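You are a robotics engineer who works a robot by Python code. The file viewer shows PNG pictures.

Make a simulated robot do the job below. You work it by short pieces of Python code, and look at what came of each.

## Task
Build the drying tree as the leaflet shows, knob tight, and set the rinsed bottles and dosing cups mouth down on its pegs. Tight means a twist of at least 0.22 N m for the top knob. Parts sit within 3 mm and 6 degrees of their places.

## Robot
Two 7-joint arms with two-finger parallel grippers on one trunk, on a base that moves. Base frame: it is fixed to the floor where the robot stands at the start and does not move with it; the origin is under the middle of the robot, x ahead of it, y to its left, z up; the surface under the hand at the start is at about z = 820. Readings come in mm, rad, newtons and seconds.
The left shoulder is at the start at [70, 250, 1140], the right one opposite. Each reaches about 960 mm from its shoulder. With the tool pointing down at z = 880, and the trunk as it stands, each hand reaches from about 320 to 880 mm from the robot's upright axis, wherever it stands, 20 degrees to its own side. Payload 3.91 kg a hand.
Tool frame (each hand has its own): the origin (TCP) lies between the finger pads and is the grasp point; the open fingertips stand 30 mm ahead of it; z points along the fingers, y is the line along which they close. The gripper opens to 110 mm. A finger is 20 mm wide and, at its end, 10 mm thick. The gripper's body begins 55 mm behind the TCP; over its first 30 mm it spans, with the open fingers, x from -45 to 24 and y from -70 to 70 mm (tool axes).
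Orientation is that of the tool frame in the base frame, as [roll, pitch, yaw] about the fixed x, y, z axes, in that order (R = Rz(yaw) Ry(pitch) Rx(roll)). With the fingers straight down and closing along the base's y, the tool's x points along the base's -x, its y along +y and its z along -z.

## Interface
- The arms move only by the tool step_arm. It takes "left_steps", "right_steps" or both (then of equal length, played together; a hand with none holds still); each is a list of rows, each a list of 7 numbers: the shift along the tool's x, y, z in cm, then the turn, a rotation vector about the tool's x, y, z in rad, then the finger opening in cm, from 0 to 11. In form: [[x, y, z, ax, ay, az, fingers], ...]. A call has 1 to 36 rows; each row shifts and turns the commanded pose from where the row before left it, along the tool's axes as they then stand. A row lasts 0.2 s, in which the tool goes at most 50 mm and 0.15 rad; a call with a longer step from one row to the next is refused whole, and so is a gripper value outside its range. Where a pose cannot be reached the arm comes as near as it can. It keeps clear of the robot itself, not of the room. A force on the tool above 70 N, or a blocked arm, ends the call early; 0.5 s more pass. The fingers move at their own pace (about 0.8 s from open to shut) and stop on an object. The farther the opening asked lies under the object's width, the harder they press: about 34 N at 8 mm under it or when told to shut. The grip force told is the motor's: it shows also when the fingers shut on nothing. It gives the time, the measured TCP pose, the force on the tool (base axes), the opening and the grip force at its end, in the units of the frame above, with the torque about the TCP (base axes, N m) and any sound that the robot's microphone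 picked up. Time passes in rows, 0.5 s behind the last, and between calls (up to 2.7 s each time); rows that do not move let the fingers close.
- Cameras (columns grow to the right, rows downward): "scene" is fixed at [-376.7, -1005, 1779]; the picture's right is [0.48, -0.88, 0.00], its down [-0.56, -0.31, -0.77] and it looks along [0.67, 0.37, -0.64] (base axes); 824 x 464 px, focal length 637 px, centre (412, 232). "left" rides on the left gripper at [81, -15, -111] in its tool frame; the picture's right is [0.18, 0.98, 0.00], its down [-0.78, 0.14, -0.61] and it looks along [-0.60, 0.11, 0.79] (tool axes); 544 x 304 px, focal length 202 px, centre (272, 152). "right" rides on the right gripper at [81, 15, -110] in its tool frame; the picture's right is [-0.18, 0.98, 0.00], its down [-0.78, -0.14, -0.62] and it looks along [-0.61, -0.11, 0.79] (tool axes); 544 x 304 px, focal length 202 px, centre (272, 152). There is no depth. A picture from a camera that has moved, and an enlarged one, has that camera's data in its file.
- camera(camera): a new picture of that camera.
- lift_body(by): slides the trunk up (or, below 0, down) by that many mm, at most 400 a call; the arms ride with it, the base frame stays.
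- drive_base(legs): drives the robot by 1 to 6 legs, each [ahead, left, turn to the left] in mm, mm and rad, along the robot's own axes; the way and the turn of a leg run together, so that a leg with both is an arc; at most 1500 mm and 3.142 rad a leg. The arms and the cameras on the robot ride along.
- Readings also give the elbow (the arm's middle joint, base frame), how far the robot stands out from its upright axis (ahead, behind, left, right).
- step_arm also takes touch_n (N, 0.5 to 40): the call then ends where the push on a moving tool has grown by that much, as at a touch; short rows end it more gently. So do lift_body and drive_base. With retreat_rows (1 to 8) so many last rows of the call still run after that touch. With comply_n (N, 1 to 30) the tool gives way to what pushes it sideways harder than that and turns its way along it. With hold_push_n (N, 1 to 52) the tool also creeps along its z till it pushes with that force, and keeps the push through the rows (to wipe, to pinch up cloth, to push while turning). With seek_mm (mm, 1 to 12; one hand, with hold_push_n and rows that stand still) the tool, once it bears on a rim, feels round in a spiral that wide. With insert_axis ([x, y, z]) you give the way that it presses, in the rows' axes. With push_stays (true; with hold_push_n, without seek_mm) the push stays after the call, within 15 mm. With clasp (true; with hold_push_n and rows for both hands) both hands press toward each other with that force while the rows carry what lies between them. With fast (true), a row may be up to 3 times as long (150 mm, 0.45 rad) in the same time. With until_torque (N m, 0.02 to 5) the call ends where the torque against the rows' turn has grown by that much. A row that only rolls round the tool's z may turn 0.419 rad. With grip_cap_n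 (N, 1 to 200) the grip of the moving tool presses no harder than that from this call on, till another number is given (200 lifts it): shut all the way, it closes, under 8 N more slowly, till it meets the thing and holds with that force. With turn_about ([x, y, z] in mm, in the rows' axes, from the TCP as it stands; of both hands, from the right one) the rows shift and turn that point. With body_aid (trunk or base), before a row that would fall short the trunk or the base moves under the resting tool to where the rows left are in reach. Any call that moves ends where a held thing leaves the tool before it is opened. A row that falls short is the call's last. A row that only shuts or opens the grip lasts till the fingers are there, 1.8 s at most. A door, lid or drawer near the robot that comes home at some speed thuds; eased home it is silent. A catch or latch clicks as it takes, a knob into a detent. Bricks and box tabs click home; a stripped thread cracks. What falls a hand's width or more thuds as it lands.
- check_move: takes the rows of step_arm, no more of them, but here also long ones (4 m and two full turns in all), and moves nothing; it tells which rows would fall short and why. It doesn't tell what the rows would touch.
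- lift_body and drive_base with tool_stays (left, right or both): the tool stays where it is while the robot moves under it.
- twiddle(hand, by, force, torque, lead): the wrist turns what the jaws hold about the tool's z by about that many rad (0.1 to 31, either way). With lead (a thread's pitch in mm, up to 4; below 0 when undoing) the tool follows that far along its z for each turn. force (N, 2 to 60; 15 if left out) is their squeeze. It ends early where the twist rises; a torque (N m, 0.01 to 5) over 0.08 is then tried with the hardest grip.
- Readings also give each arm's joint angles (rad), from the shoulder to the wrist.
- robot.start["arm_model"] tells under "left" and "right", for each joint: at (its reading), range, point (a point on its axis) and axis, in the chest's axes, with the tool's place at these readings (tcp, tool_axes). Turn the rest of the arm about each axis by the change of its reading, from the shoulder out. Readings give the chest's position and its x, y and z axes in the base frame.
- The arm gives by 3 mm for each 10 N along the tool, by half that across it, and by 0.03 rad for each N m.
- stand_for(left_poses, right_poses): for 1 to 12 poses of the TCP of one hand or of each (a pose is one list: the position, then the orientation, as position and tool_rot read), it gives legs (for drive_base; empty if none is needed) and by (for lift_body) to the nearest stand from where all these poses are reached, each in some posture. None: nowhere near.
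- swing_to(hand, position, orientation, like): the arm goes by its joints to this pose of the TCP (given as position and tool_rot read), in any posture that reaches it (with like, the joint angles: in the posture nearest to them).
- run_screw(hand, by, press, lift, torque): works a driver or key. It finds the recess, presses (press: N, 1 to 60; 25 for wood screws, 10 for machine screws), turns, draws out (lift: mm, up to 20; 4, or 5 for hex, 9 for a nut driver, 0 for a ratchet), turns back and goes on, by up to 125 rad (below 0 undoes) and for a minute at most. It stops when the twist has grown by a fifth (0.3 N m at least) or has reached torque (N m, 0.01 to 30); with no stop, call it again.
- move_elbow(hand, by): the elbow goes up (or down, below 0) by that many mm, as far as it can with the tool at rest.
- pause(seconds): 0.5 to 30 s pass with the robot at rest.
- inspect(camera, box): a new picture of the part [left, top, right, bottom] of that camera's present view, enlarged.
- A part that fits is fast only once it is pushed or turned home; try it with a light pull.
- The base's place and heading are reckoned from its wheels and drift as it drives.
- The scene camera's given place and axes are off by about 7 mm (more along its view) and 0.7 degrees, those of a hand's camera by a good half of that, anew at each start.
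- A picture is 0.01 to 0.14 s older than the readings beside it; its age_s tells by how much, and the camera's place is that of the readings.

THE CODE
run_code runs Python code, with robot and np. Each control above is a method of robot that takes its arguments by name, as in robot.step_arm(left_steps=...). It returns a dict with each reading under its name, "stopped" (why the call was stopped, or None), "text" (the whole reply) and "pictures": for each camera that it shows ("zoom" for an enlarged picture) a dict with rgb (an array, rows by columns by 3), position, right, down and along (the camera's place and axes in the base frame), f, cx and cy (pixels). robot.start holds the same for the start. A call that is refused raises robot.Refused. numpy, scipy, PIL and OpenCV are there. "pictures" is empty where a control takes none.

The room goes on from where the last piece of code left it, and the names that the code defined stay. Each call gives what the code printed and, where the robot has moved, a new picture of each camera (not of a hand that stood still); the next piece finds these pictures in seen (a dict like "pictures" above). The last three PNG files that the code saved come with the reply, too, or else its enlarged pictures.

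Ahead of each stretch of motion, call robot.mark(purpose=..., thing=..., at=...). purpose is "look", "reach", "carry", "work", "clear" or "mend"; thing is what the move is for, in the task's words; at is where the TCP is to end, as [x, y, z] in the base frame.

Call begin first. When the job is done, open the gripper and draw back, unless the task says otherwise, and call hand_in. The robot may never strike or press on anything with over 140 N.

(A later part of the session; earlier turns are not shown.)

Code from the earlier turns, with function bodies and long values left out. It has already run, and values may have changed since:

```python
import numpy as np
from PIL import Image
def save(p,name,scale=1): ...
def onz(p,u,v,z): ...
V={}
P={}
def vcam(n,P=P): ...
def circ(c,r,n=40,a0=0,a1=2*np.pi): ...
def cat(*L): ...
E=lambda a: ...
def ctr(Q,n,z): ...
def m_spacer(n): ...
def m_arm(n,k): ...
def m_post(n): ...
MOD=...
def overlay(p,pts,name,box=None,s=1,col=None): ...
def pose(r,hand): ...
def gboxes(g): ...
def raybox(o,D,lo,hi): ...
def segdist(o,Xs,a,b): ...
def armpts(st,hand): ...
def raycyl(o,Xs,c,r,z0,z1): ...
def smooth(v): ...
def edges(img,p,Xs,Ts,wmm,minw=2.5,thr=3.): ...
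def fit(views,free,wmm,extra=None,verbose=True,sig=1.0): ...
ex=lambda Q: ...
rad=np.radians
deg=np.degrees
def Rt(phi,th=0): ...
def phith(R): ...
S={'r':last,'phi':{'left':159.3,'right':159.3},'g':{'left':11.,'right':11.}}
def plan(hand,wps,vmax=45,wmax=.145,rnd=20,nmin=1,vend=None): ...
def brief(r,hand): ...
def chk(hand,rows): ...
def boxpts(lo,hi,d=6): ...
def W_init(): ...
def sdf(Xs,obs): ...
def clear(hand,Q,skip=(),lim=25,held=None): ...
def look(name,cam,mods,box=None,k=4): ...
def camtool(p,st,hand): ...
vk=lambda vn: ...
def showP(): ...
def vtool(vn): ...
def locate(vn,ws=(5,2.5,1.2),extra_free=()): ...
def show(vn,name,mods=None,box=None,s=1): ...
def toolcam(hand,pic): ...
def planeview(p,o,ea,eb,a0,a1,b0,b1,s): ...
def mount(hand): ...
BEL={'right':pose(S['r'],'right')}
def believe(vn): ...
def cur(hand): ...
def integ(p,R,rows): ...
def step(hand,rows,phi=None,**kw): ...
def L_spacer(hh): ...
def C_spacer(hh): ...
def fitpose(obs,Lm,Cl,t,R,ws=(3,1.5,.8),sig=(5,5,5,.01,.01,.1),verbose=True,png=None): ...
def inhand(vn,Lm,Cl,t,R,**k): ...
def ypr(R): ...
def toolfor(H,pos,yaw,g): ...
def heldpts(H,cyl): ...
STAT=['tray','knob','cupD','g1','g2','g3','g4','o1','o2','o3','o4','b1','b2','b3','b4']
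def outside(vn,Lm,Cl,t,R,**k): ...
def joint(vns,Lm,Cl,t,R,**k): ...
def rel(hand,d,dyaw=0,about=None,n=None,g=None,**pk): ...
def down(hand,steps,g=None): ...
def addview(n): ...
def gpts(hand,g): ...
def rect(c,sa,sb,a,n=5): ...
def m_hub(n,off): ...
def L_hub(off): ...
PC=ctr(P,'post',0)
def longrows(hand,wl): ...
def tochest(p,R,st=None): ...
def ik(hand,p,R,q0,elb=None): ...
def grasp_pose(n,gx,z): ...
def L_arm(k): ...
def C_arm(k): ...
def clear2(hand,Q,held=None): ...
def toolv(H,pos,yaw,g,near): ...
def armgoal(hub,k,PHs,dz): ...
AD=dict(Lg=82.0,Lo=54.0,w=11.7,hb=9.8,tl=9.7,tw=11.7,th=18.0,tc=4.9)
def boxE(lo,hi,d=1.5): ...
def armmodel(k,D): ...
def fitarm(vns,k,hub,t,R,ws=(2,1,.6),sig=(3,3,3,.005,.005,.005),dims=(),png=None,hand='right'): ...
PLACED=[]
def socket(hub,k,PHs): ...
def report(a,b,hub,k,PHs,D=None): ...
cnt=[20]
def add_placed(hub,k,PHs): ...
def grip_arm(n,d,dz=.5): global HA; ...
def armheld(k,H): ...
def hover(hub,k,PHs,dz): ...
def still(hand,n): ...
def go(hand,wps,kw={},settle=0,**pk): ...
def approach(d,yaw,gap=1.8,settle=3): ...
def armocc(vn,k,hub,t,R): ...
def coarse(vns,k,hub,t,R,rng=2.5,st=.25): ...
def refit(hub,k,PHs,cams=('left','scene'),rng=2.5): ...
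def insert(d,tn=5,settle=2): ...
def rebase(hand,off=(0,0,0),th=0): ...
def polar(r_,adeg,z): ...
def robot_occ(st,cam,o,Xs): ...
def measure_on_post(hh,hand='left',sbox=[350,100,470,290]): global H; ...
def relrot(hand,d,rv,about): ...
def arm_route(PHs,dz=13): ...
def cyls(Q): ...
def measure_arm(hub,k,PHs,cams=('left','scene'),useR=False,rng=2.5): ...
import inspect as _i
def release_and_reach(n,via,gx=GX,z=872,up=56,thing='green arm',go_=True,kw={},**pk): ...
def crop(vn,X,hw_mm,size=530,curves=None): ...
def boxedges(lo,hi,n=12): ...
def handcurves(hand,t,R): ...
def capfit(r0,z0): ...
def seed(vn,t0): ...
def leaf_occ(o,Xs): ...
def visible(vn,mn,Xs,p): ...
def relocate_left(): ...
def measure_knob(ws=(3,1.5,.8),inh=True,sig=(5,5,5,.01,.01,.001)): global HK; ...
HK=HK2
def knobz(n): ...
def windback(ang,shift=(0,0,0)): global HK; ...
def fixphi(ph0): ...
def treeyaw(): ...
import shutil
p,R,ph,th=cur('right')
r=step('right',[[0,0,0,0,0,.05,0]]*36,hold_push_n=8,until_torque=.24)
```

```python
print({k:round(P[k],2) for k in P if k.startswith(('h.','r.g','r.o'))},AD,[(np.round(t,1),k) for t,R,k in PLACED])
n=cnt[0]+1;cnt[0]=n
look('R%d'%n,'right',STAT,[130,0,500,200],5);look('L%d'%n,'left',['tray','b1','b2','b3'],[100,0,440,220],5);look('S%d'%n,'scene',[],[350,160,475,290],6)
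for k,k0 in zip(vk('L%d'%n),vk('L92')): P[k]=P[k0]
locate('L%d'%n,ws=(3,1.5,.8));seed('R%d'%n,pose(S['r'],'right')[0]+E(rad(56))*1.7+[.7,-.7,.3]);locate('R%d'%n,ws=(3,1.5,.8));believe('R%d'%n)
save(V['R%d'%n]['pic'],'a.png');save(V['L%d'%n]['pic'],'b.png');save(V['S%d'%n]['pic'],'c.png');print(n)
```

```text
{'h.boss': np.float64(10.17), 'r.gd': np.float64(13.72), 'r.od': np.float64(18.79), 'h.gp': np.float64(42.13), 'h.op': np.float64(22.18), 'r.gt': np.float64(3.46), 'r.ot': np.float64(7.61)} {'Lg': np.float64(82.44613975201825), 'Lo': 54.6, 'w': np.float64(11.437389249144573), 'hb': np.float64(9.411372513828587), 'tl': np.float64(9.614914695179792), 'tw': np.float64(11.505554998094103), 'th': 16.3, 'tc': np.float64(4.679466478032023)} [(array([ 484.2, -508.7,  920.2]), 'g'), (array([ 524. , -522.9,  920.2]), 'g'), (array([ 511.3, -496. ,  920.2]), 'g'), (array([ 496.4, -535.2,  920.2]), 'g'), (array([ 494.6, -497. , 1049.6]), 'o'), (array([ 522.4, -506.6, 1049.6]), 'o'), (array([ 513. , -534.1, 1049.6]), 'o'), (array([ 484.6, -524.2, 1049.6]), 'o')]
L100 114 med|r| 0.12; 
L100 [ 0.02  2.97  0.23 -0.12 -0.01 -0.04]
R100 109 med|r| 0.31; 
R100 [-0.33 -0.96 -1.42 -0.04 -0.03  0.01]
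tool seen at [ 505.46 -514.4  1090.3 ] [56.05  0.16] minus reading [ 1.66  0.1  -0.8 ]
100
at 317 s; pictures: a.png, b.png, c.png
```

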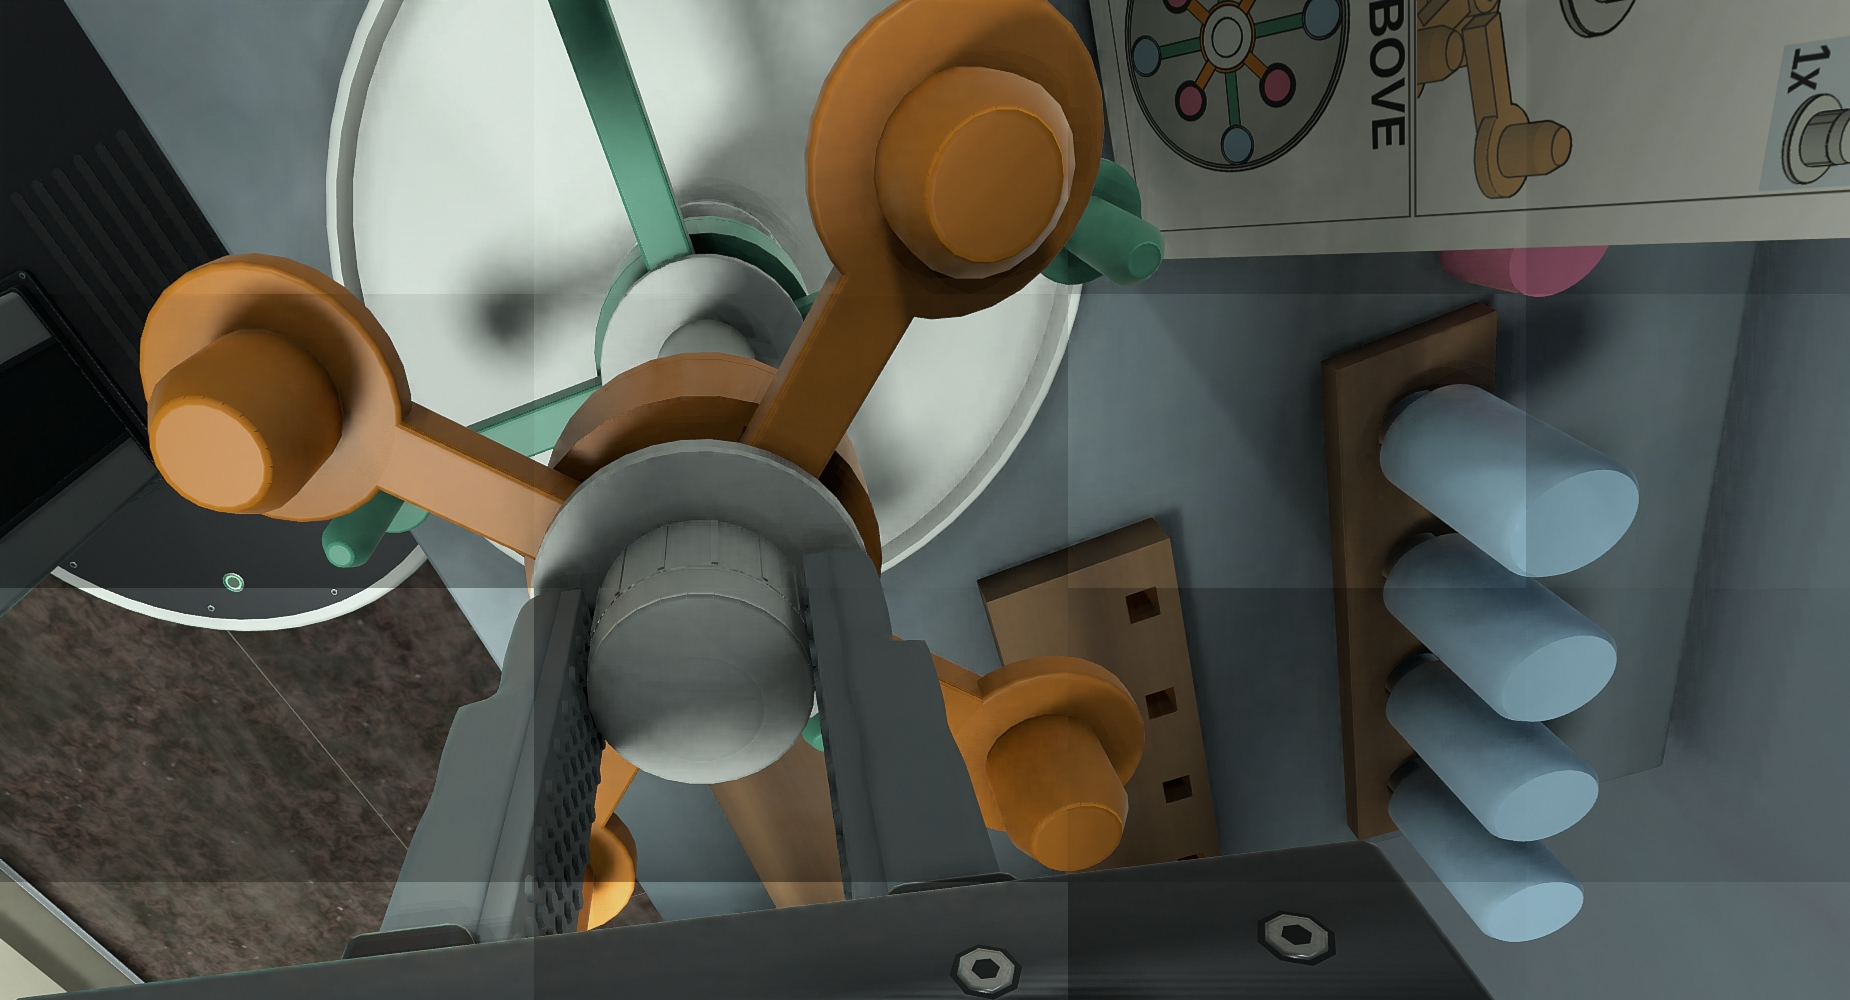

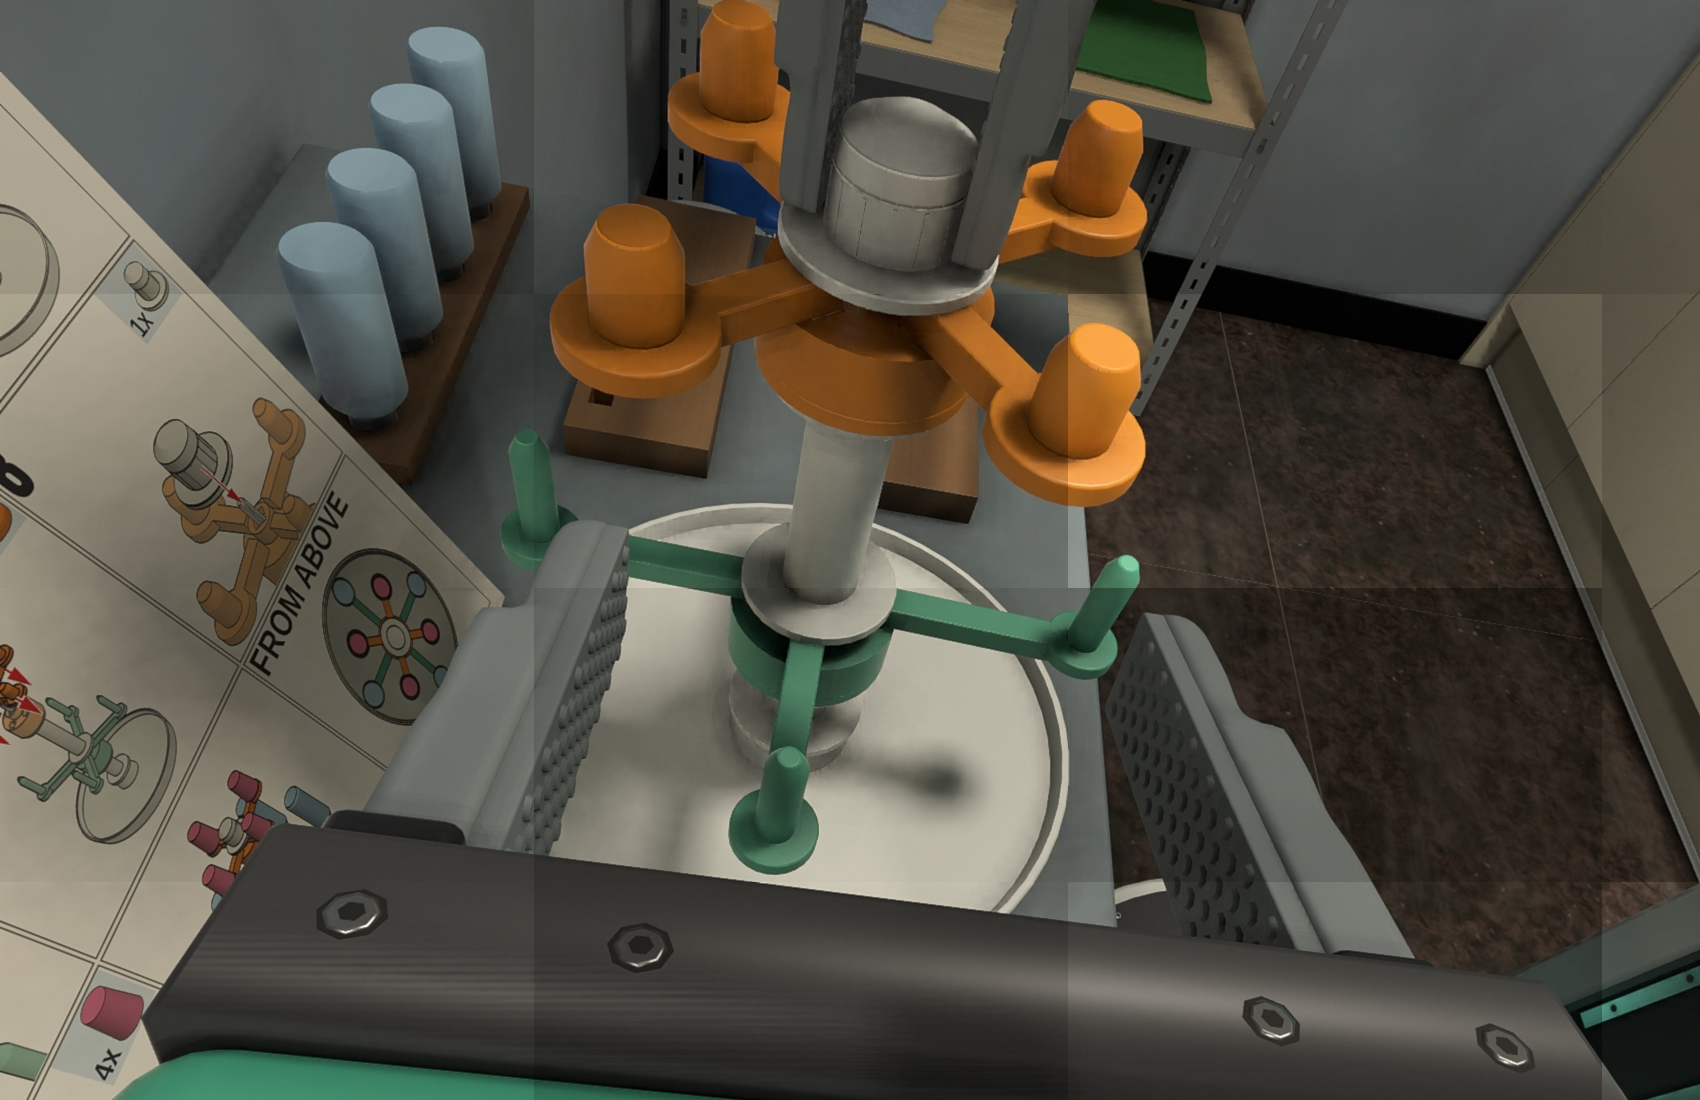

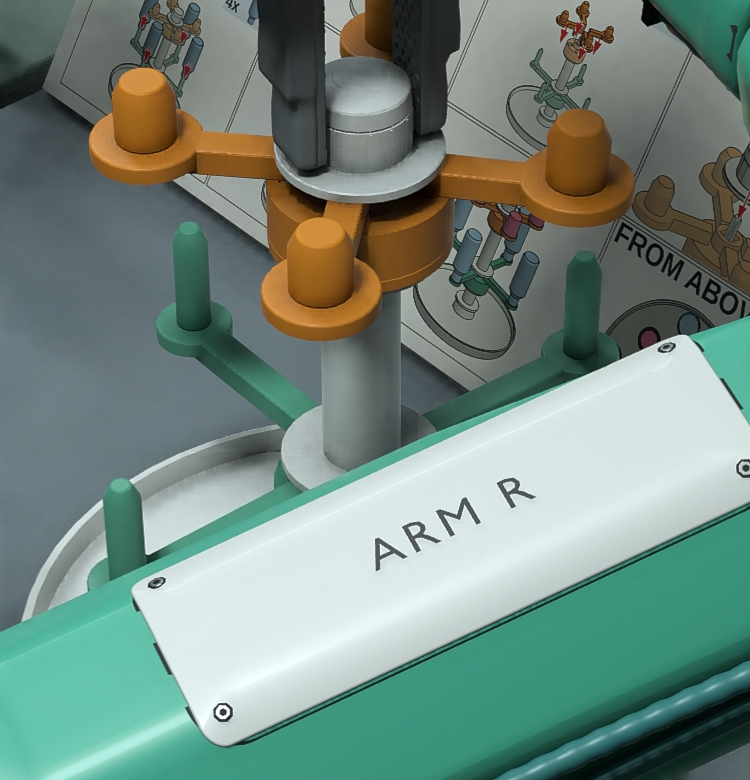

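```python
PG={}
def pegmodel(k):
    h=P['h.%sp'%k];rp=6.5 if k=='g' else 10
    return cat(circ((0,0,0),P['r.%sd'%k],48),circ((0,0,h),P['r.%st'%k],24 if k=='g' else 32)),[((0,0,0),rp+.3,0,h-(9 if k=='g' else 7))]
def treeocc(p,Xs,skip=None):
    o=p['position'];m=raycyl(o,Xs,PC*[1,1,0],31.5,1016,1040)|raycyl(o,Xs,PC*[1,1,0],28.5,1049,1054)|raycyl(o,Xs,PC*[1,1,0],17.5,1050,1078)|raycyl(o,Xs,PC*[1,1,0],14,850,1016)|raycyl(o,Xs,PC*[1,1,0],28.5,920,925)|leaf_occ(o,Xs)
    for key,c in PG.items():
        if key==skip: continue
        k=key[0];m|=raycyl(o,Xs,c*[1,1,0],P['r.%sd'%k]+1,c[2]-6,c[2])|raycyl(o,Xs,c*[1,1,0],7.5 if k=='g' else 11,c[2],c[2]+P['h.%sp'%k])
    return m
def pegfit(key,vns,ws=(2.5,1.2,.7),search=True,verbose=True,store=True,zs=1.5):
    k=key[0];Lm_,Cl_=pegmodel(k);c0=PG[key];obs=[]
    for vn in vns:
        p=vcam(vn);obs.append((vn,p,lambda Xs,vn=vn,p=p:robot_occ(V[vn]['st'],V[vn]['cam'],p['position'],Xs)|treeocc(p,Xs,key)))
    t,R=fitpose(obs,Lm_,Cl_,c0.copy(),np.eye(3),ws=ws,sig=(4,4,zs,.012,.012,.001),verbose=False)
    if store: PG[key]=t
    v=t-PC
    if verbose: print(key,np.round(t,1),'r %.1f dir %.2f tilt'%(np.hypot(*v[:2]),deg(np.arctan2(v[1],v[0]))),np.round(deg(R[:2,2]),1))
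    return t,R
for i,an in enumerate((24.8,114.8,204.8,-65.2)): PG['o%d'%i]=polar(71,an-5,1048.5)
for i,an in enumerate((-20.3,69.7,159.7,-110.3)): PG['g%d'%i]=polar(98.7,an-1.5,919)
vns=['R100','L100','S100']
for key in list(PG): pegfit(key,vns)
def pegshow(vns,name,hw=125,z=990):
    cs=[np.concatenate([pegmodel(key[0])[0][0]+c for key,c in PG.items()])]
    Image.fromarray(np.concatenate([crop(v,PC+[0,0,z],hw,800,cs) for v in vns],1)).save(name)
pegshow(['L100','S100'],'a.png')
sv=dict(PG)
print('before tightening')
for i,an in enumerate((24.8,114.8,204.8,-65.2)): PG['o%d'%i]=polar(71,an,1047.5)
for i,an in enumerate((-20.3,69.7,159.7,-110.3)): PG['g%d'%i]=polar(98.7,an,919)
for key in list(PG): pegfit(key,['L87','S87'],zs=.7)
PG.update(sv)
```

```text
o0 [ 571.3 -492.8 1047.8] r 70.9 dir 18.78 tilt [0.8 0.1]
o1 [ 481.  -448.3 1048. ] r 71.2 dir 108.99 tilt [0.1 0.9]
o2 [ 436.5 -538.2 1048.1] r 71.4 dir -161.52 tilt [-0.9  0.1]
o3 [ 526.6 -583.2 1047.9] r 71.2 dir -71.68 tilt [ 0.8 -0.8]
g0 [ 594.7 -555.3  918.8] r 98.9 dir -23.67 tilt [ 1.  -0.3]
g1 [ 544.1 -424.7  918.9] r 99.3 dir 66.32 tilt [-0.   0.5]
g2 [ 412.6 -475.7  918.9] r 99.9 dir 156.48 tilt [-0.4 -0. ]
g3 [ 467.5 -607.3  919. ] r 98.7 dir -111.80 tilt [0. 0.]
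before tightening
o0 [ 568.5 -485.1 1047.5] r 71.2 dir 25.38 tilt [1.5 0.4]
o1 [ 473.5 -450.4 1047.6] r 72.1 dir 115.16 tilt [-1.   1.1]
o2 [ 438.6 -545.8 1047.5] r 72.1 dir -155.30 tilt [-1.5 -0.6]
o3 [ 533.3 -580.8 1047.4] r 71.3 dir -65.94 tilt [ 0.7 -1. ]
g0 [ 596.7 -550.1  917.8] r 98.7 dir -20.43 tilt [ 1.7 -0.8]
g1 [ 537.5 -423.4  919. ] r 98.0 dir 70.14 tilt [0.1 1.3]
g2 [ 411.4 -479.6  918.7] r 99.5 dir 158.78 tilt [-1.3  0.7]
g3 [ 469.9 -608.2  919. ] r 98.7 dir -110.30 tilt [0. 0.]
at 317 s; pictures: a.png
```

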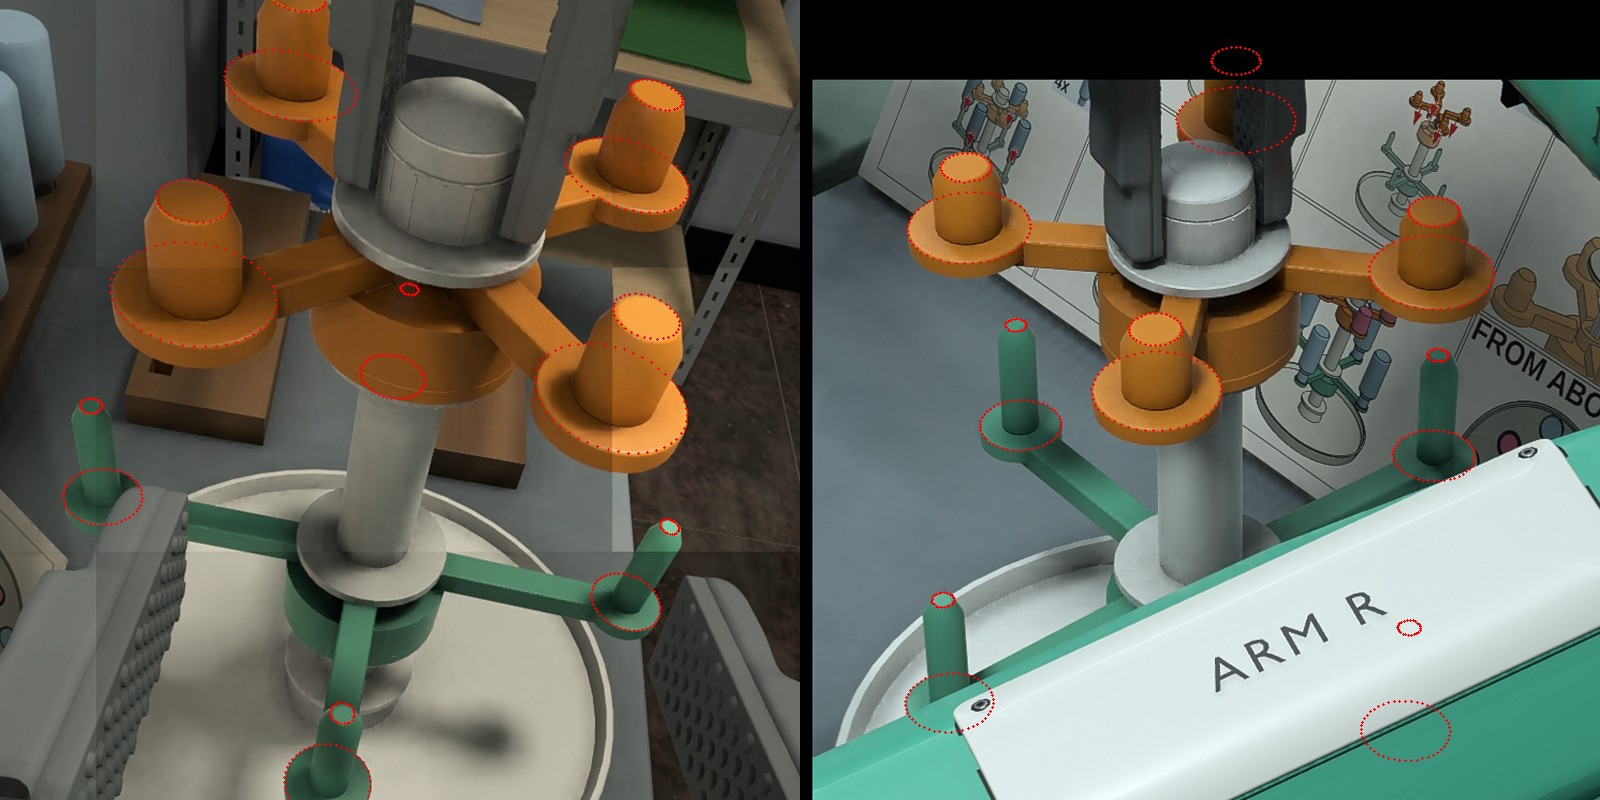

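```python
import matplotlib; matplotlib.use('Agg')
import matplotlib.pyplot as plt
def rimprof(vn,c,r,n=720,w=1.0):
    p=vcam(vn);Xs,Ts=circ(c,r,n);e,nn,ok=edges(smooth(V[vn]),p,Xs,Ts,w)
    X=np.array([onz(p,u,v,c[2]) for u,v in e]);d=X-c;ang=np.unwrap(np.arctan2(Xs[:,1]-c[1],Xs[:,0]-c[0]));ok&=~robot_occ(V[vn]['st'],V[vn]['cam'],p['position'],Xs)&~leaf_occ(p['position'],Xs)
    return np.arctan2(d[:,1],d[:,0])[ok],np.hypot(d[:,0],d[:,1])[ok]-r
def phase(a,dr,Ns):
    B=np.stack([a*0+1]+[f(k*a) for k in(1,2,3,4) for f in(np.cos,np.sin)],1);w=np.ones(len(a))
    for it in range(4):
        x=np.linalg.lstsq(B*w[:,None],dr*w,rcond=1e-4)[0];e=dr-B@x;w=1/np.sqrt(1+(e/.15)**2)
    out=[]
    for N in Ns:
        z=(e*w*w*np.exp(1j*N*a)).sum()/(w*w).sum()*2;out.append((N,round(abs(z),3),round(deg(np.angle(z))/N,2)))
    return out,e
tc=ctr(P,'tray',P['tray.z'])
for vn in('R73','R74','R78','R79','R64','L87','L92','L100','R100'):
    a_,dr=rimprof(vn,tc,P['r.tray']);o,e=phase(a_,dr,range(20,100));o.sort(key=lambda x:-x[1]);print(vn,len(a_),o[:3])
```

```text
Traceback (most recent call last):
  File "code137", line 1, in <module>
    import matplotlib; matplotlib.use('Agg')
    ^^^^^^^^^^^^^^^^^
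ModuleNotFoundError: No module named 'matplotlib'
at 317 s; pictures: none, as the robot has not moved
```

```python
def rimprof(vn,c,r,n=720,w=1.0):
    p=vcam(vn);Xs,Ts=circ(c,r,n);e,nn,ok=edges(smooth(V[vn]),p,Xs,Ts,w)
    X=np.array([onz(p,u,v,c[2]) for u,v in e]);d=X-c;ok&=~robot_occ(V[vn]['st'],V[vn]['cam'],p['position'],Xs)&~leaf_occ(p['position'],Xs)
    return np.arctan2(d[:,1],d[:,0])[ok],np.hypot(d[:,0],d[:,1])[ok]-r
def phase(a,dr,Ns):
    B=np.stack([a*0+1]+[f(k*a) for k in(1,2,3,4) for f in(np.cos,np.sin)],1);w=np.ones(len(a))
    for it in range(4):
        x=np.linalg.lstsq(B*w[:,None],dr*w,rcond=1e-4)[0];e=dr-B@x;w=1/np.sqrt(1+(e/.15)**2)
    out=[]
    for N in Ns:
        z=(e*w*w*np.exp(1j*N*a)).sum()/(w*w).sum()*2;out.append((N,round(float(abs(z)),3),round(float(deg(np.angle(z))/N),2)))
    return out,e
tc=ctr(P,'tray',P['tray.z'])
for vn in('R73','R74','R78','R79','R64','L87','L92','L100','R100'):
    a_,dr=rimprof(vn,tc,P['r.tray']);o,e=phase(a_,dr,range(20,100));o.sort(key=lambda x:-x[1]);print(vn,len(a_),o[:4])
```

```text
R73 157 [(55, 0.07, -0.45), (56, 0.068, -1.5), (54, 0.06, 0.61), (57, 0.056, -2.52)]
R74 159 [(56, 0.069, -1.49), (55, 0.066, -0.46), (57, 0.061, -2.5), (54, 0.053, 0.59)]
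R78 262 [(56, 0.063, -1.56), (57, 0.054, 3.14), (55, 0.051, 0.16), (58, 0.029, 1.48)]
R79 161 [(56, 0.054, -1.36), (57, 0.053, -2.42), (55, 0.046, -0.23), (58, 0.044, 2.78)]
R64 476 [(56, 0.064, -1.51), (54, 0.024, 1.05), (58, 0.02, 2.41), (51, 0.014, 0.37)]
L87 191 [(56, 0.061, -1.57), (57, 0.053, 2.38), (55, 0.042, 0.89), (49, 0.035, 3.33)]
L92 189 [(56, 0.064, -1.46), (57, 0.052, 2.52), (55, 0.048, 0.96), (63, 0.035, 0.42)]
L100 240 [(56, 0.065, -1.55), (57, 0.053, 2.29), (55, 0.042, 1.11), (50, 0.026, 1.18)]
R100 266 [(56, 0.058, -1.66), (58, 0.048, 2.36), (54, 0.04, 0.94), (52, 0.037, -3.27)]
at 317 s; pictures: none, as the robot has not moved
```

```python
BEL['right']=vtool('R100');S['phi']['right']=56
r=step('right',[[0,0,0,0,0,.04,0]]*6+still('right',3),hold_push_n=8,until_torque=.45);fixphi(56);print(r['text'][-520:])
def pegs_now(keys=None,rc=True):
    n=cnt[0]+1;cnt[0]=n;vns=[]
    if rc:
        look('R%d'%n,'right',STAT,[130,0,500,200],5);seed('R%d'%n,pose(S['r'],'right')[0]+E(rad(cur('right')[2]))*1.7+[.7,-.7,.3]);locate('R%d'%n,ws=(2.5,1.5,.8));vns.append('R%d'%n)
    look('L%d'%n,'left',['tray','b1','b2','b3'],[100,0,440,220],5);look('S%d'%n,'scene',[],[350,150,475,290],6)
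    for k,k0 in zip(vk('L%d'%n),vk('L100')): P[k]=P[k0]
    locate('L%d'%n,ws=(2,1.2,.8));vns+=['L%d'%n,'S%d'%n]
    for key in keys or list(PG): pegfit(key,vns)
    a_,dr=rimprof('L%d'%n,tc,P['r.tray']);print('tray phase',phase(a_,dr,[56])[0]);pegshow(vns[-2:],'a.png')
pegs_now()
```

```text
right t 319.7 pos [ 503.8 -514.5 1091.1] phi/th 42.7 0.3 F [-2.1, 1.0, 8.6] T [-0.01, 0.02, 0.18] gap 32.8 33.7 stopped: None
    right joints allow a turn about the tool's z of: [2.793, -3.316]
    believed [ 505.46 -514.4  1090.3 ] minus reading [ 1.66  0.1  -0.8 ]
7.98]
right_torque: [-0.01, 0.02, 0.18]
right_finger_gap: 32.8
right_gripper_force: 33.7
right_joint angles: [1.831, 0.4, -1.508, 1.768, -1.306, 1.677, 0.283]
right_elbow: [292.6, -822.2, 1237.8]
right joints allow a turn about the tool's z of: [2.793, -3.316]
trunk travel left (down, up): [-572.0, 368.0]
robot x, y, heading: [27.9, -305.7, -0.361]
stands out: [595.0, 290.0, 597.0, 450.0]
chest position: [28.0, -304.5, 1138.0]
chest axes: [[0.9356, -0.353, -0.0031], [0.353, 0.9356, -0.0007], [0.0032, -0.0004, 1.0]]
R101 158 med|r| 0.34; 
R101 [-0.49 -2.55 -0.8  -0.14 -0.09 -0.11]
L101 113 med|r| 0.12; 
L101 [ 0.05  2.87  0.04 -0.11 -0.   -0.04]
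o0 [ 571.6 -493.5 1047.8] r 71.0 dir 18.12 tilt [ 0.8 -0.1]
o1 [ 482.  -447.9 1048. ] r 71.3 dir 108.16 tilt [0.1 0.9]
o2 [ 436.2 -537.2 1048. ] r 71.4 dir -162.36 tilt [-0.8  0.1]
o3 [ 525.6 -583.3 1047.9] r 71.0 dir -72.46 tilt [ 0.7 -0.7]
g0 [ 594.4 -555.9  919.1] r 98.8 dir -24.05 tilt [ 0.8 -0.8]
g1 [ 544.4 -425.1  919. ] r 99.1 dir 66.05 tilt [0.3 0.7]
g2 [ 413.  -475.1  918.9] r 99.7 dir 156.05 tilt [-0.7  0.2]
g3 [ 466.9 -610.1  919.2] r 101.6 dir -111.54 tilt [-0. -0.]
tray phase [(56, 0.061, -1.59)]
at 320 s; pictures: scene, right, a.png
```

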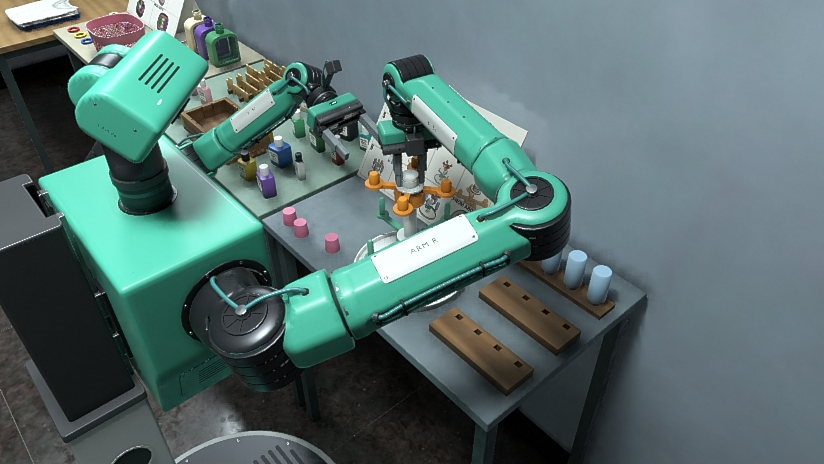

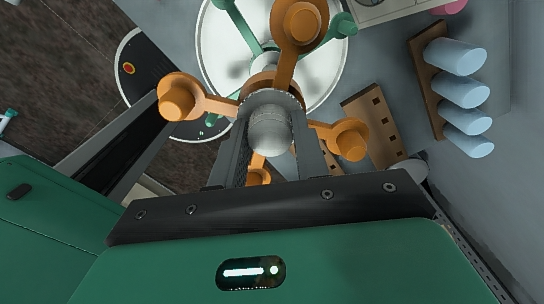

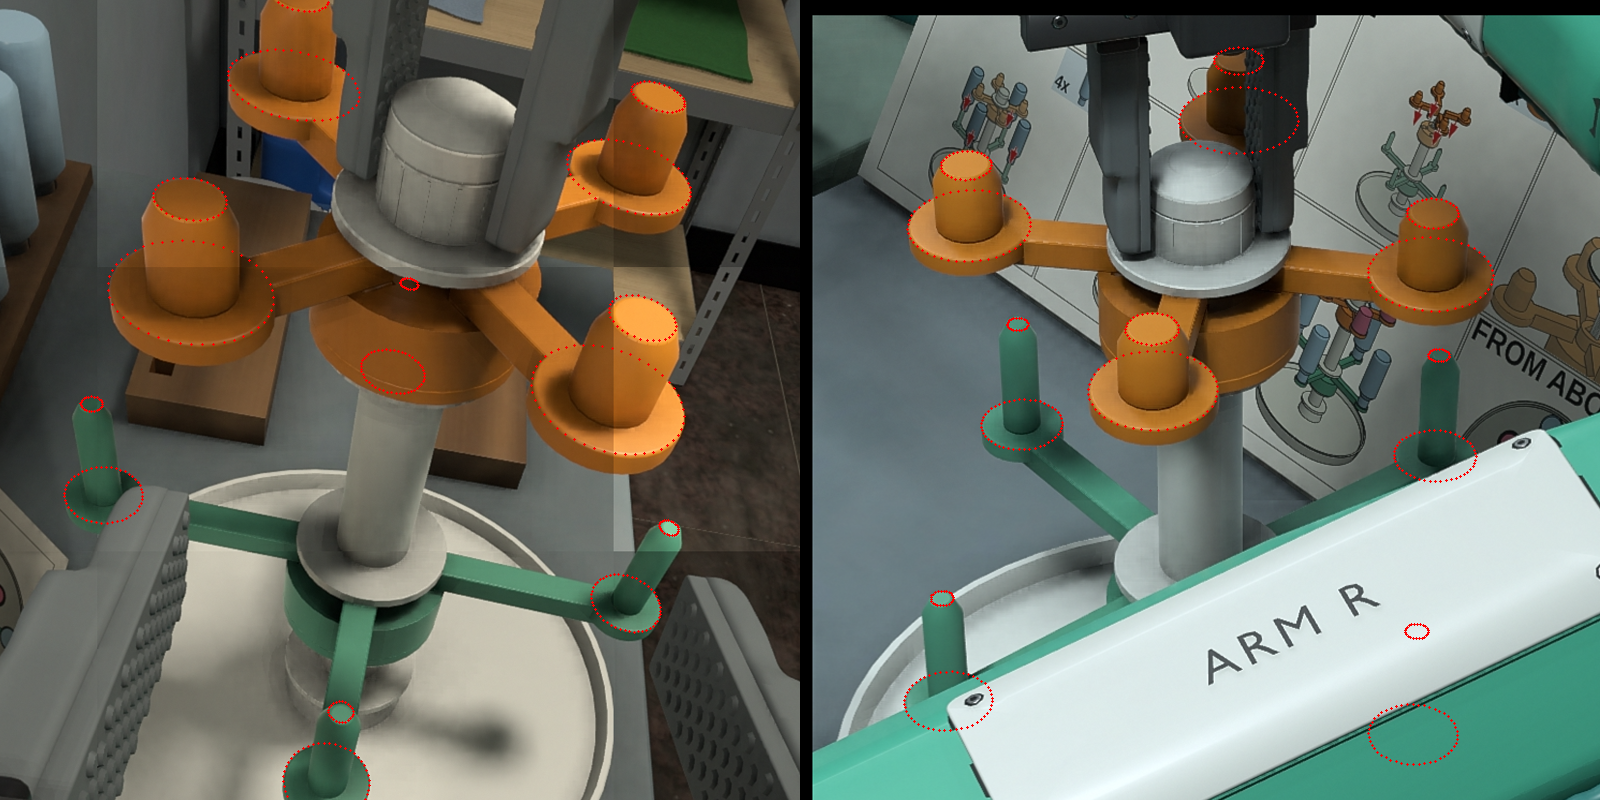

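```python
print({k:round(float(P[k]),2) for k in P if k[:2] in('w.','s.','l.') or k.startswith(('gh','oh','sock','bore'))})
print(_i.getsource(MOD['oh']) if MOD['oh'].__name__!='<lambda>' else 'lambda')
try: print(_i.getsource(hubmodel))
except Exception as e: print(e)
print([k for k in P if '.' in k and not k[0] in 'LRSK'])
hc=np.array([P['oh.x'],P['oh.y'],1050.1-P['h.boss']])
look('HL','left',[],[225,10,320,95],6);look('HS','scene',[],[385,175,435,215],6);look('HR','right',[],[220,60,320,140],6)
for k,k0 in zip(vk('HL'),vk('L101')): P[k]=P[k0]
for k,k0 in zip(vk('HR'),vk('R101')): P[k]=P[k0]
ims=[crop(v,PC+[0,0,1036],38,530) for v in('L77','S72','R86','HL','HS','HR')]
Image.fromarray(np.concatenate([np.concatenate(ims[:3],1),np.concatenate(ims[3:],1)],0)).save('a.png')
for vn in('L64','L71','L77','L87','L92','HL','S64','S72','S87','HS'):
    a_,dr=rimprof(vn,hc,P['r.hub'],n=480,w=.6)
    cam=np.arctan2(*(vcam(vn)['position']-hc)[1::-1]);m=np.cos(a_-cam)>.2
    o,e=phase(a_[m],dr[m],range(16,60));o.sort(key=lambda x:-x[1]);print(vn,m.sum(),o[:4])
```

```text
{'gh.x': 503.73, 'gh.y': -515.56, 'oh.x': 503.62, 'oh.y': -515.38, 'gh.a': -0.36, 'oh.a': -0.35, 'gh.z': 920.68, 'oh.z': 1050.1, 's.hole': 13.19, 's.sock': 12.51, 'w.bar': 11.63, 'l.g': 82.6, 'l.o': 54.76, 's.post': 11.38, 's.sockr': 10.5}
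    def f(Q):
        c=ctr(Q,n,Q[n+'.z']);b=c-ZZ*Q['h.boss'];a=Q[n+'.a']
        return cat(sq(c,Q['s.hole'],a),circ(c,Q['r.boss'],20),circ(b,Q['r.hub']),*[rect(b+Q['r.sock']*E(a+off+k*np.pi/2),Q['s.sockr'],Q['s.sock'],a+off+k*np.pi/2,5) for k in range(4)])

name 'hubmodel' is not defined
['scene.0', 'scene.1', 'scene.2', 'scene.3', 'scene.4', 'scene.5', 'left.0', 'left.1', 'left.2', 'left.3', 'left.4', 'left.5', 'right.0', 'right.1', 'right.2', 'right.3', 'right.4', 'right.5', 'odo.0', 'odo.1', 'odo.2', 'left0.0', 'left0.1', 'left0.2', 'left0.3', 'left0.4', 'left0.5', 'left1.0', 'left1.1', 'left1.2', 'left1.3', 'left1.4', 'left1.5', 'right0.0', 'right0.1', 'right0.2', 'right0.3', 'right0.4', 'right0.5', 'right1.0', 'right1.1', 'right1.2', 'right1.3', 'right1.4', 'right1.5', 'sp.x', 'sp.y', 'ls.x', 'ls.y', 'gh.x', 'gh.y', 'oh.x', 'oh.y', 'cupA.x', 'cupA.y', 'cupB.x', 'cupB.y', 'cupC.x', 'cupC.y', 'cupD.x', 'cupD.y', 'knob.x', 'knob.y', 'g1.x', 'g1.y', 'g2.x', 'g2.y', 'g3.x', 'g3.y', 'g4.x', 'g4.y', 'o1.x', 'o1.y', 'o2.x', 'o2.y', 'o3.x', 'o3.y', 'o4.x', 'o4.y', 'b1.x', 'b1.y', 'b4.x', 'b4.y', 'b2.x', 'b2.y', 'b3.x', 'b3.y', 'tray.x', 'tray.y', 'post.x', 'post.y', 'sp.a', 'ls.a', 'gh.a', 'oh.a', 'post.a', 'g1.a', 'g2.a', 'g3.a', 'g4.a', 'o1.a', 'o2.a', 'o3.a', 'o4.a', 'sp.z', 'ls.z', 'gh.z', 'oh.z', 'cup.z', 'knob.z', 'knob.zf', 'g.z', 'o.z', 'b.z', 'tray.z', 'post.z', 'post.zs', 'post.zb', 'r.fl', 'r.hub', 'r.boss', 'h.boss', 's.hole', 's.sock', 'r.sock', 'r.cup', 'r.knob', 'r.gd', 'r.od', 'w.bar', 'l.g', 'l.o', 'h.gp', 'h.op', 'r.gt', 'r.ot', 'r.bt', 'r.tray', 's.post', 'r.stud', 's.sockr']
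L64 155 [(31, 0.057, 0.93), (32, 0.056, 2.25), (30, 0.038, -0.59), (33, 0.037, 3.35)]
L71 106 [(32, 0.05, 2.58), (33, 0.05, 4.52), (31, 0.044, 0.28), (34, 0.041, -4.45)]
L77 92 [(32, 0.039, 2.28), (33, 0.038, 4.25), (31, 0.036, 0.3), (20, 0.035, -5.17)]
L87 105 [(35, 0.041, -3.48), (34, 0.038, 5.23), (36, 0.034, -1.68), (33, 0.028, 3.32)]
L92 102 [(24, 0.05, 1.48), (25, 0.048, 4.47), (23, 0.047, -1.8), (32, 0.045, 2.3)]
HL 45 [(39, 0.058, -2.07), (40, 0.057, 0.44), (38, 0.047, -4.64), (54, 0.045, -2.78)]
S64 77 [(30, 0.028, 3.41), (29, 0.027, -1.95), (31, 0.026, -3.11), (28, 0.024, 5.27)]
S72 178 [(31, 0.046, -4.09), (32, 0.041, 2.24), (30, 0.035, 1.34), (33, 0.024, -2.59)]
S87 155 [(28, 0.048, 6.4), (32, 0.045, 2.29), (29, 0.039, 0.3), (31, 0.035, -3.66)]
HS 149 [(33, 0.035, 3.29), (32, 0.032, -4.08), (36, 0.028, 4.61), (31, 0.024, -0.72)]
at 320 s; pictures: a.png
```

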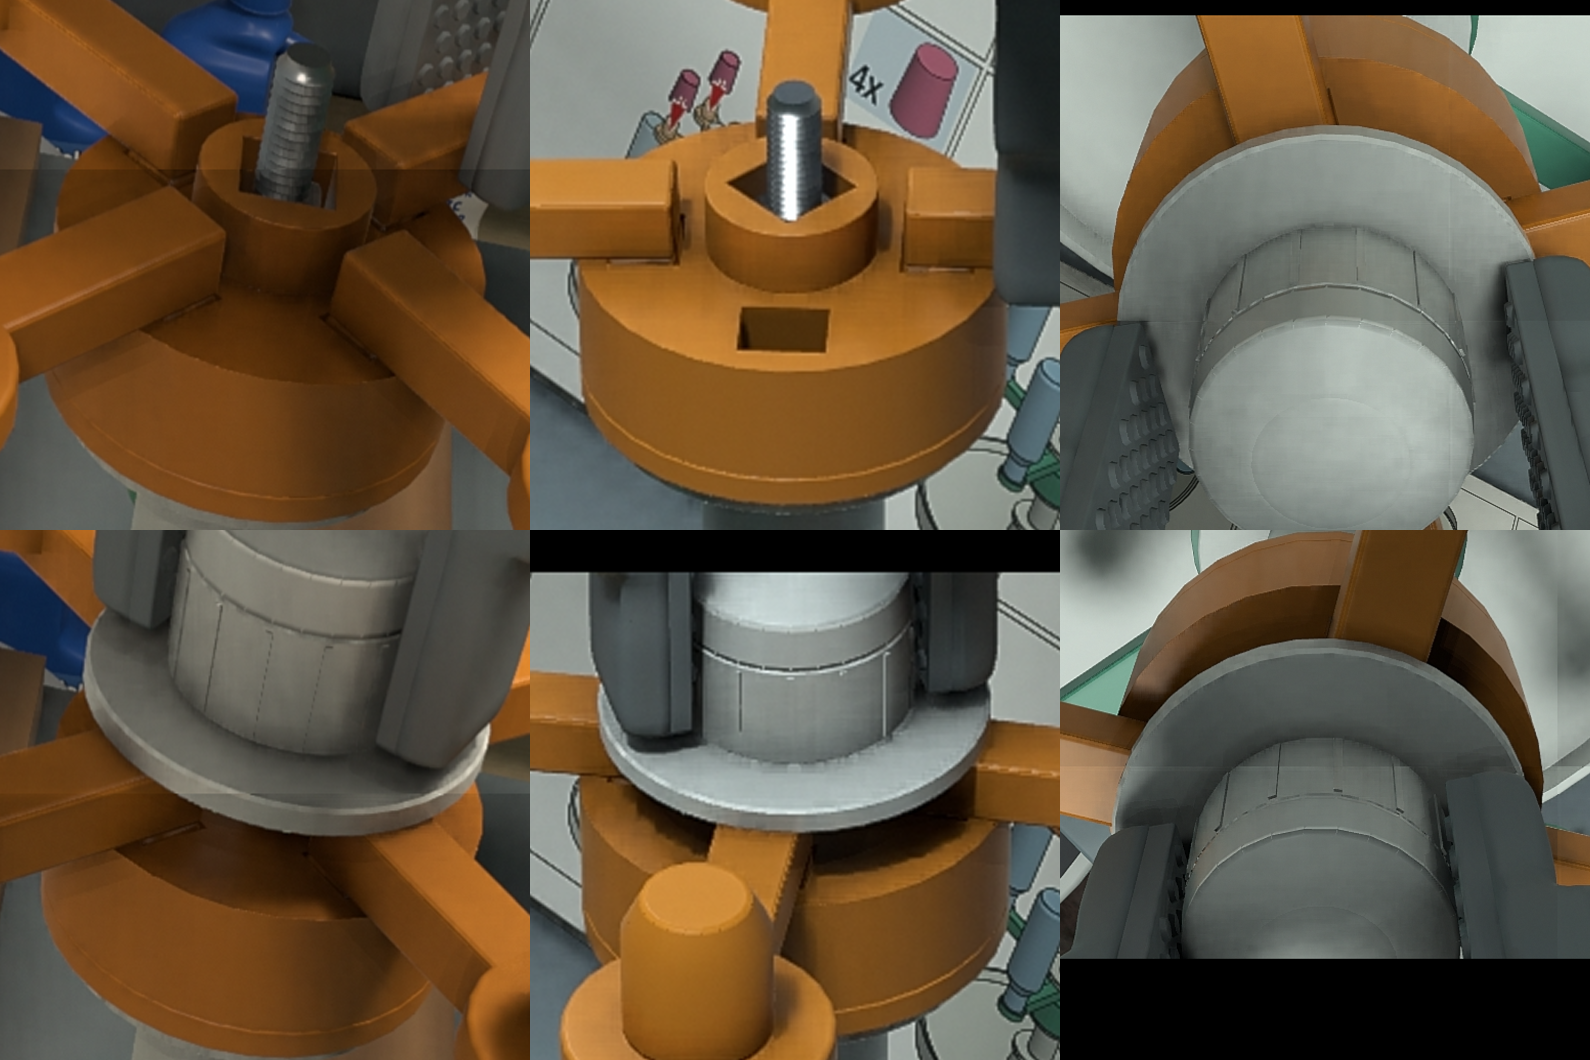

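```python
r=robot.pause(seconds=.5);S['r']=r;T0=r['right_torque'][2];print('twist now',r['right_torque'],r['right_contact_force'])
ph=cur('right')[2]
r=step('right',[[0,0,0,0,0,.05,0]]*30,hold_push_n=12,until_torque=float(.335-T0));print('phi',ph,'->',fixphi(ph));pegs_now(['o0','o1','o2','o3','g0','g1','g2'])
```

```text
twist now [-0.03, -0.03, 0.22] [-0.1, -0.2, 7.6]
right t 322.2 pos [ 503.8 -514.5 1091.1] phi/th 33.3 0.2 F [-1.2, 0.9, 0.4] T [-0.05, -0.07, -0.02] gap 32.8 33.9 stopped: stopped in row 4 (right hand): the torque grew by the amount asked; the commanded pose is now the measured one
    right joints allow a turn about the tool's z of: [3.142, -3.491]
    stopped in row 4 (right hand): the torque grew by the amount asked; the commanded pose is now the measured one
    believed [ 505.46 -514.4  1090.3 ] minus reading [ 1.66  0.1  -0.8 ]
phi 42.64167397035181 -> 33.245320974118414
R102 67 med|r| 0.49; 
R102 [-0.4  -1.75 -1.05  0.01 -0.12 -0.09]
L102 114 med|r| 0.13; 
L102 [-0.01  2.9   0.31 -0.12 -0.   -0.05]
o0 [ 571.6 -494.  1047.5] r 70.8 dir 17.78 tilt [ 0.8 -0.1]
o1 [ 481.7 -447.8 1048.1] r 71.4 dir 108.32 tilt [-0.4  1.1]
o2 [ 436.3 -537.4 1048. ] r 71.3 dir -162.23 tilt [-0.8  0. ]
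o3 [ 525.8 -583.5 1048.1] r 71.3 dir -72.33 tilt [ 0.2 -1. ]
g0 [ 594.3 -556.2  919. ] r 98.9 dir -24.23 tilt [ 1.1 -0.3]
g1 [ 544.3 -425.2  919. ] r 98.9 dir 66.05 tilt [0.3 0.5]
g2 [ 412.9 -475.   918.9] r 99.9 dir 156.02 tilt [-0.6 -0.2]
tray phase [(56, 0.066, -1.56)]
at 322 s; pictures: scene, right, a.png
```

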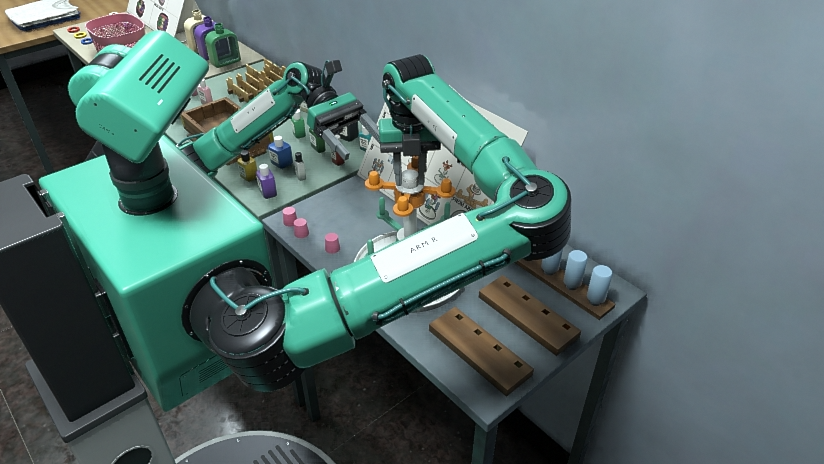

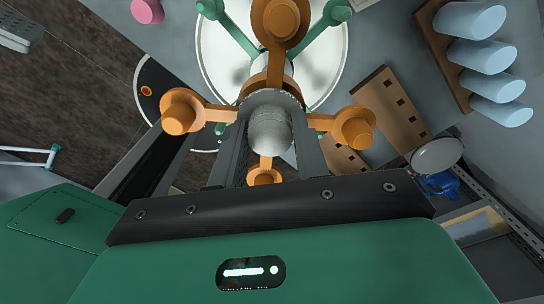

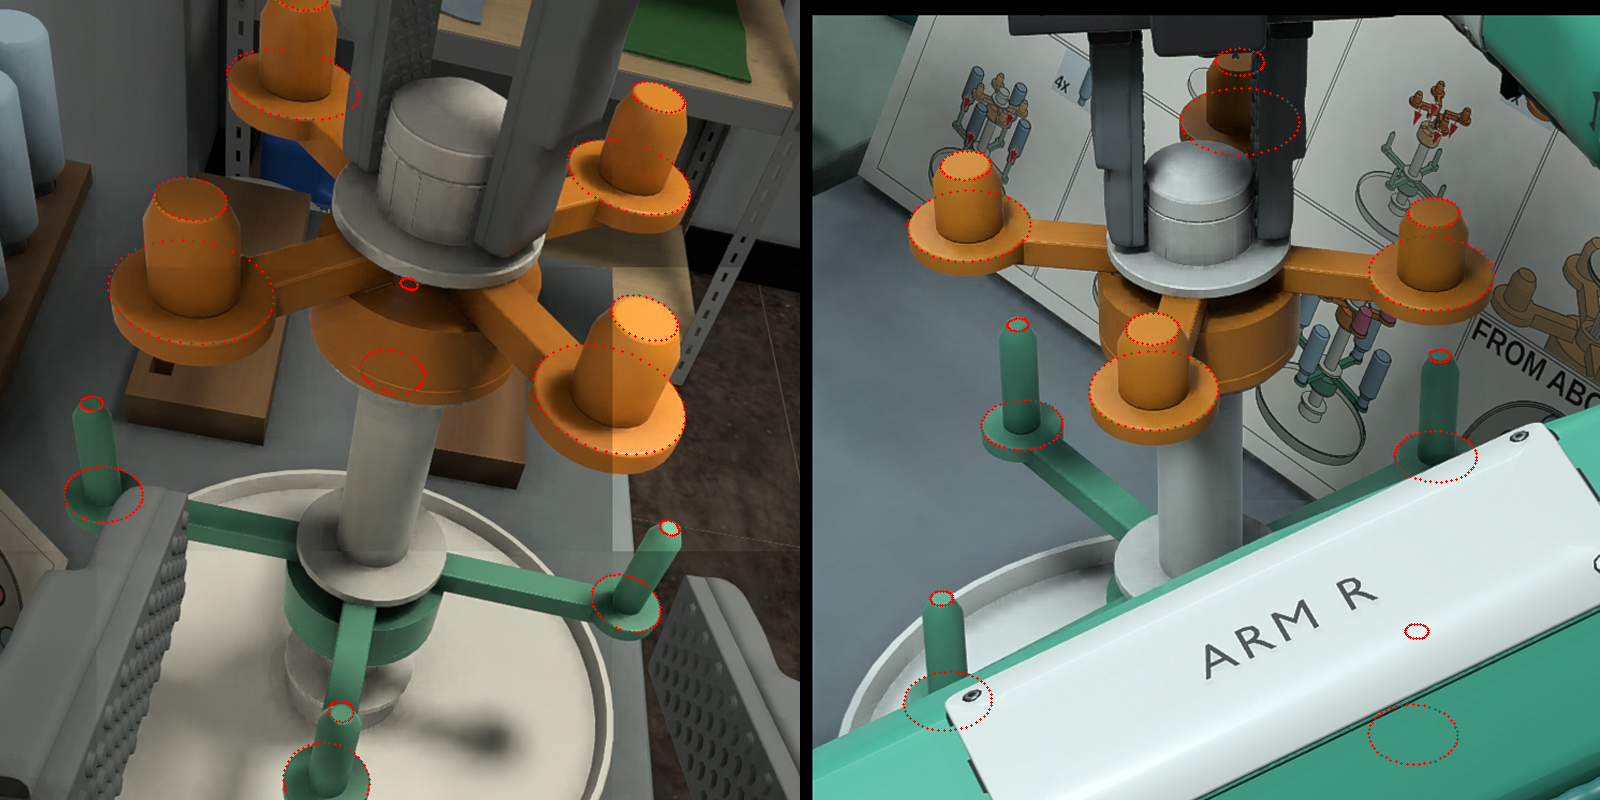

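```python
ph=cur('right')[2]
r=step('right',[[0,0,0,0,0,.05,0]]*11+[[0,0,0,0,0,.03,0]]+still('right',2),hold_push_n=12,until_torque=.42);print('phi',ph,'->',fixphi(ph));print([l for l in r['text'].split('\n') if 'torque' in l or 'sound' in l or 'heard' in l])
pegs_now(['o0','o1','o2','o3','g0','g1','g2'],rc=False)
```

```text
right t 325.9 pos [ 503.8 -514.5 1091. ] phi/th 1.0 0.2 F [-2.6, 0.0, 11.3] T [-0.03, 0.06, 0.4] gap 32.8 34.3 stopped: None
    right joints allow a turn about the tool's z of: [2.618, -4.014]
    believed [ 505.46 -514.4  1090.2 ] minus reading [ 1.66  0.1  -0.8 ]
phi 33.245320974118414 -> 0.8732055492269001
['left_torque: [0.0, 0.02, 0.0]', 'right_torque: [-0.03, 0.06, 0.4]']
L103 113 med|r| 0.12; 
L103 [ 0.21  2.9   0.04 -0.11 -0.01 -0.04]
o0 [ 571.4 -494.  1047.6] r 70.7 dir 17.85 tilt [ 0.2 -0.6]
o1 [ 482.2 -447.5 1048.1] r 71.5 dir 107.86 tilt [-0.4  0.5]
o2 [ 436.1 -536.9 1047.9] r 71.3 dir -162.63 tilt [-0.8 -0. ]
o3 [ 525.3 -583.3 1047.9] r 70.9 dir -72.69 tilt [ 0.5 -0.3]
g0 [ 594.2 -556.1  919. ] r 98.7 dir -24.21 tilt [ 0.6 -0.5]
g1 [ 544.9 -425.   919. ] r 99.3 dir 65.82 tilt [-0.1  0.5]
g2 [ 412.6 -474.9  918.8] r 100.2 dir 156.03 tilt [-0.1  0.2]
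tray phase [(56, 0.066, -1.58)]
at 326 s; pictures: scene, right, a.png
```

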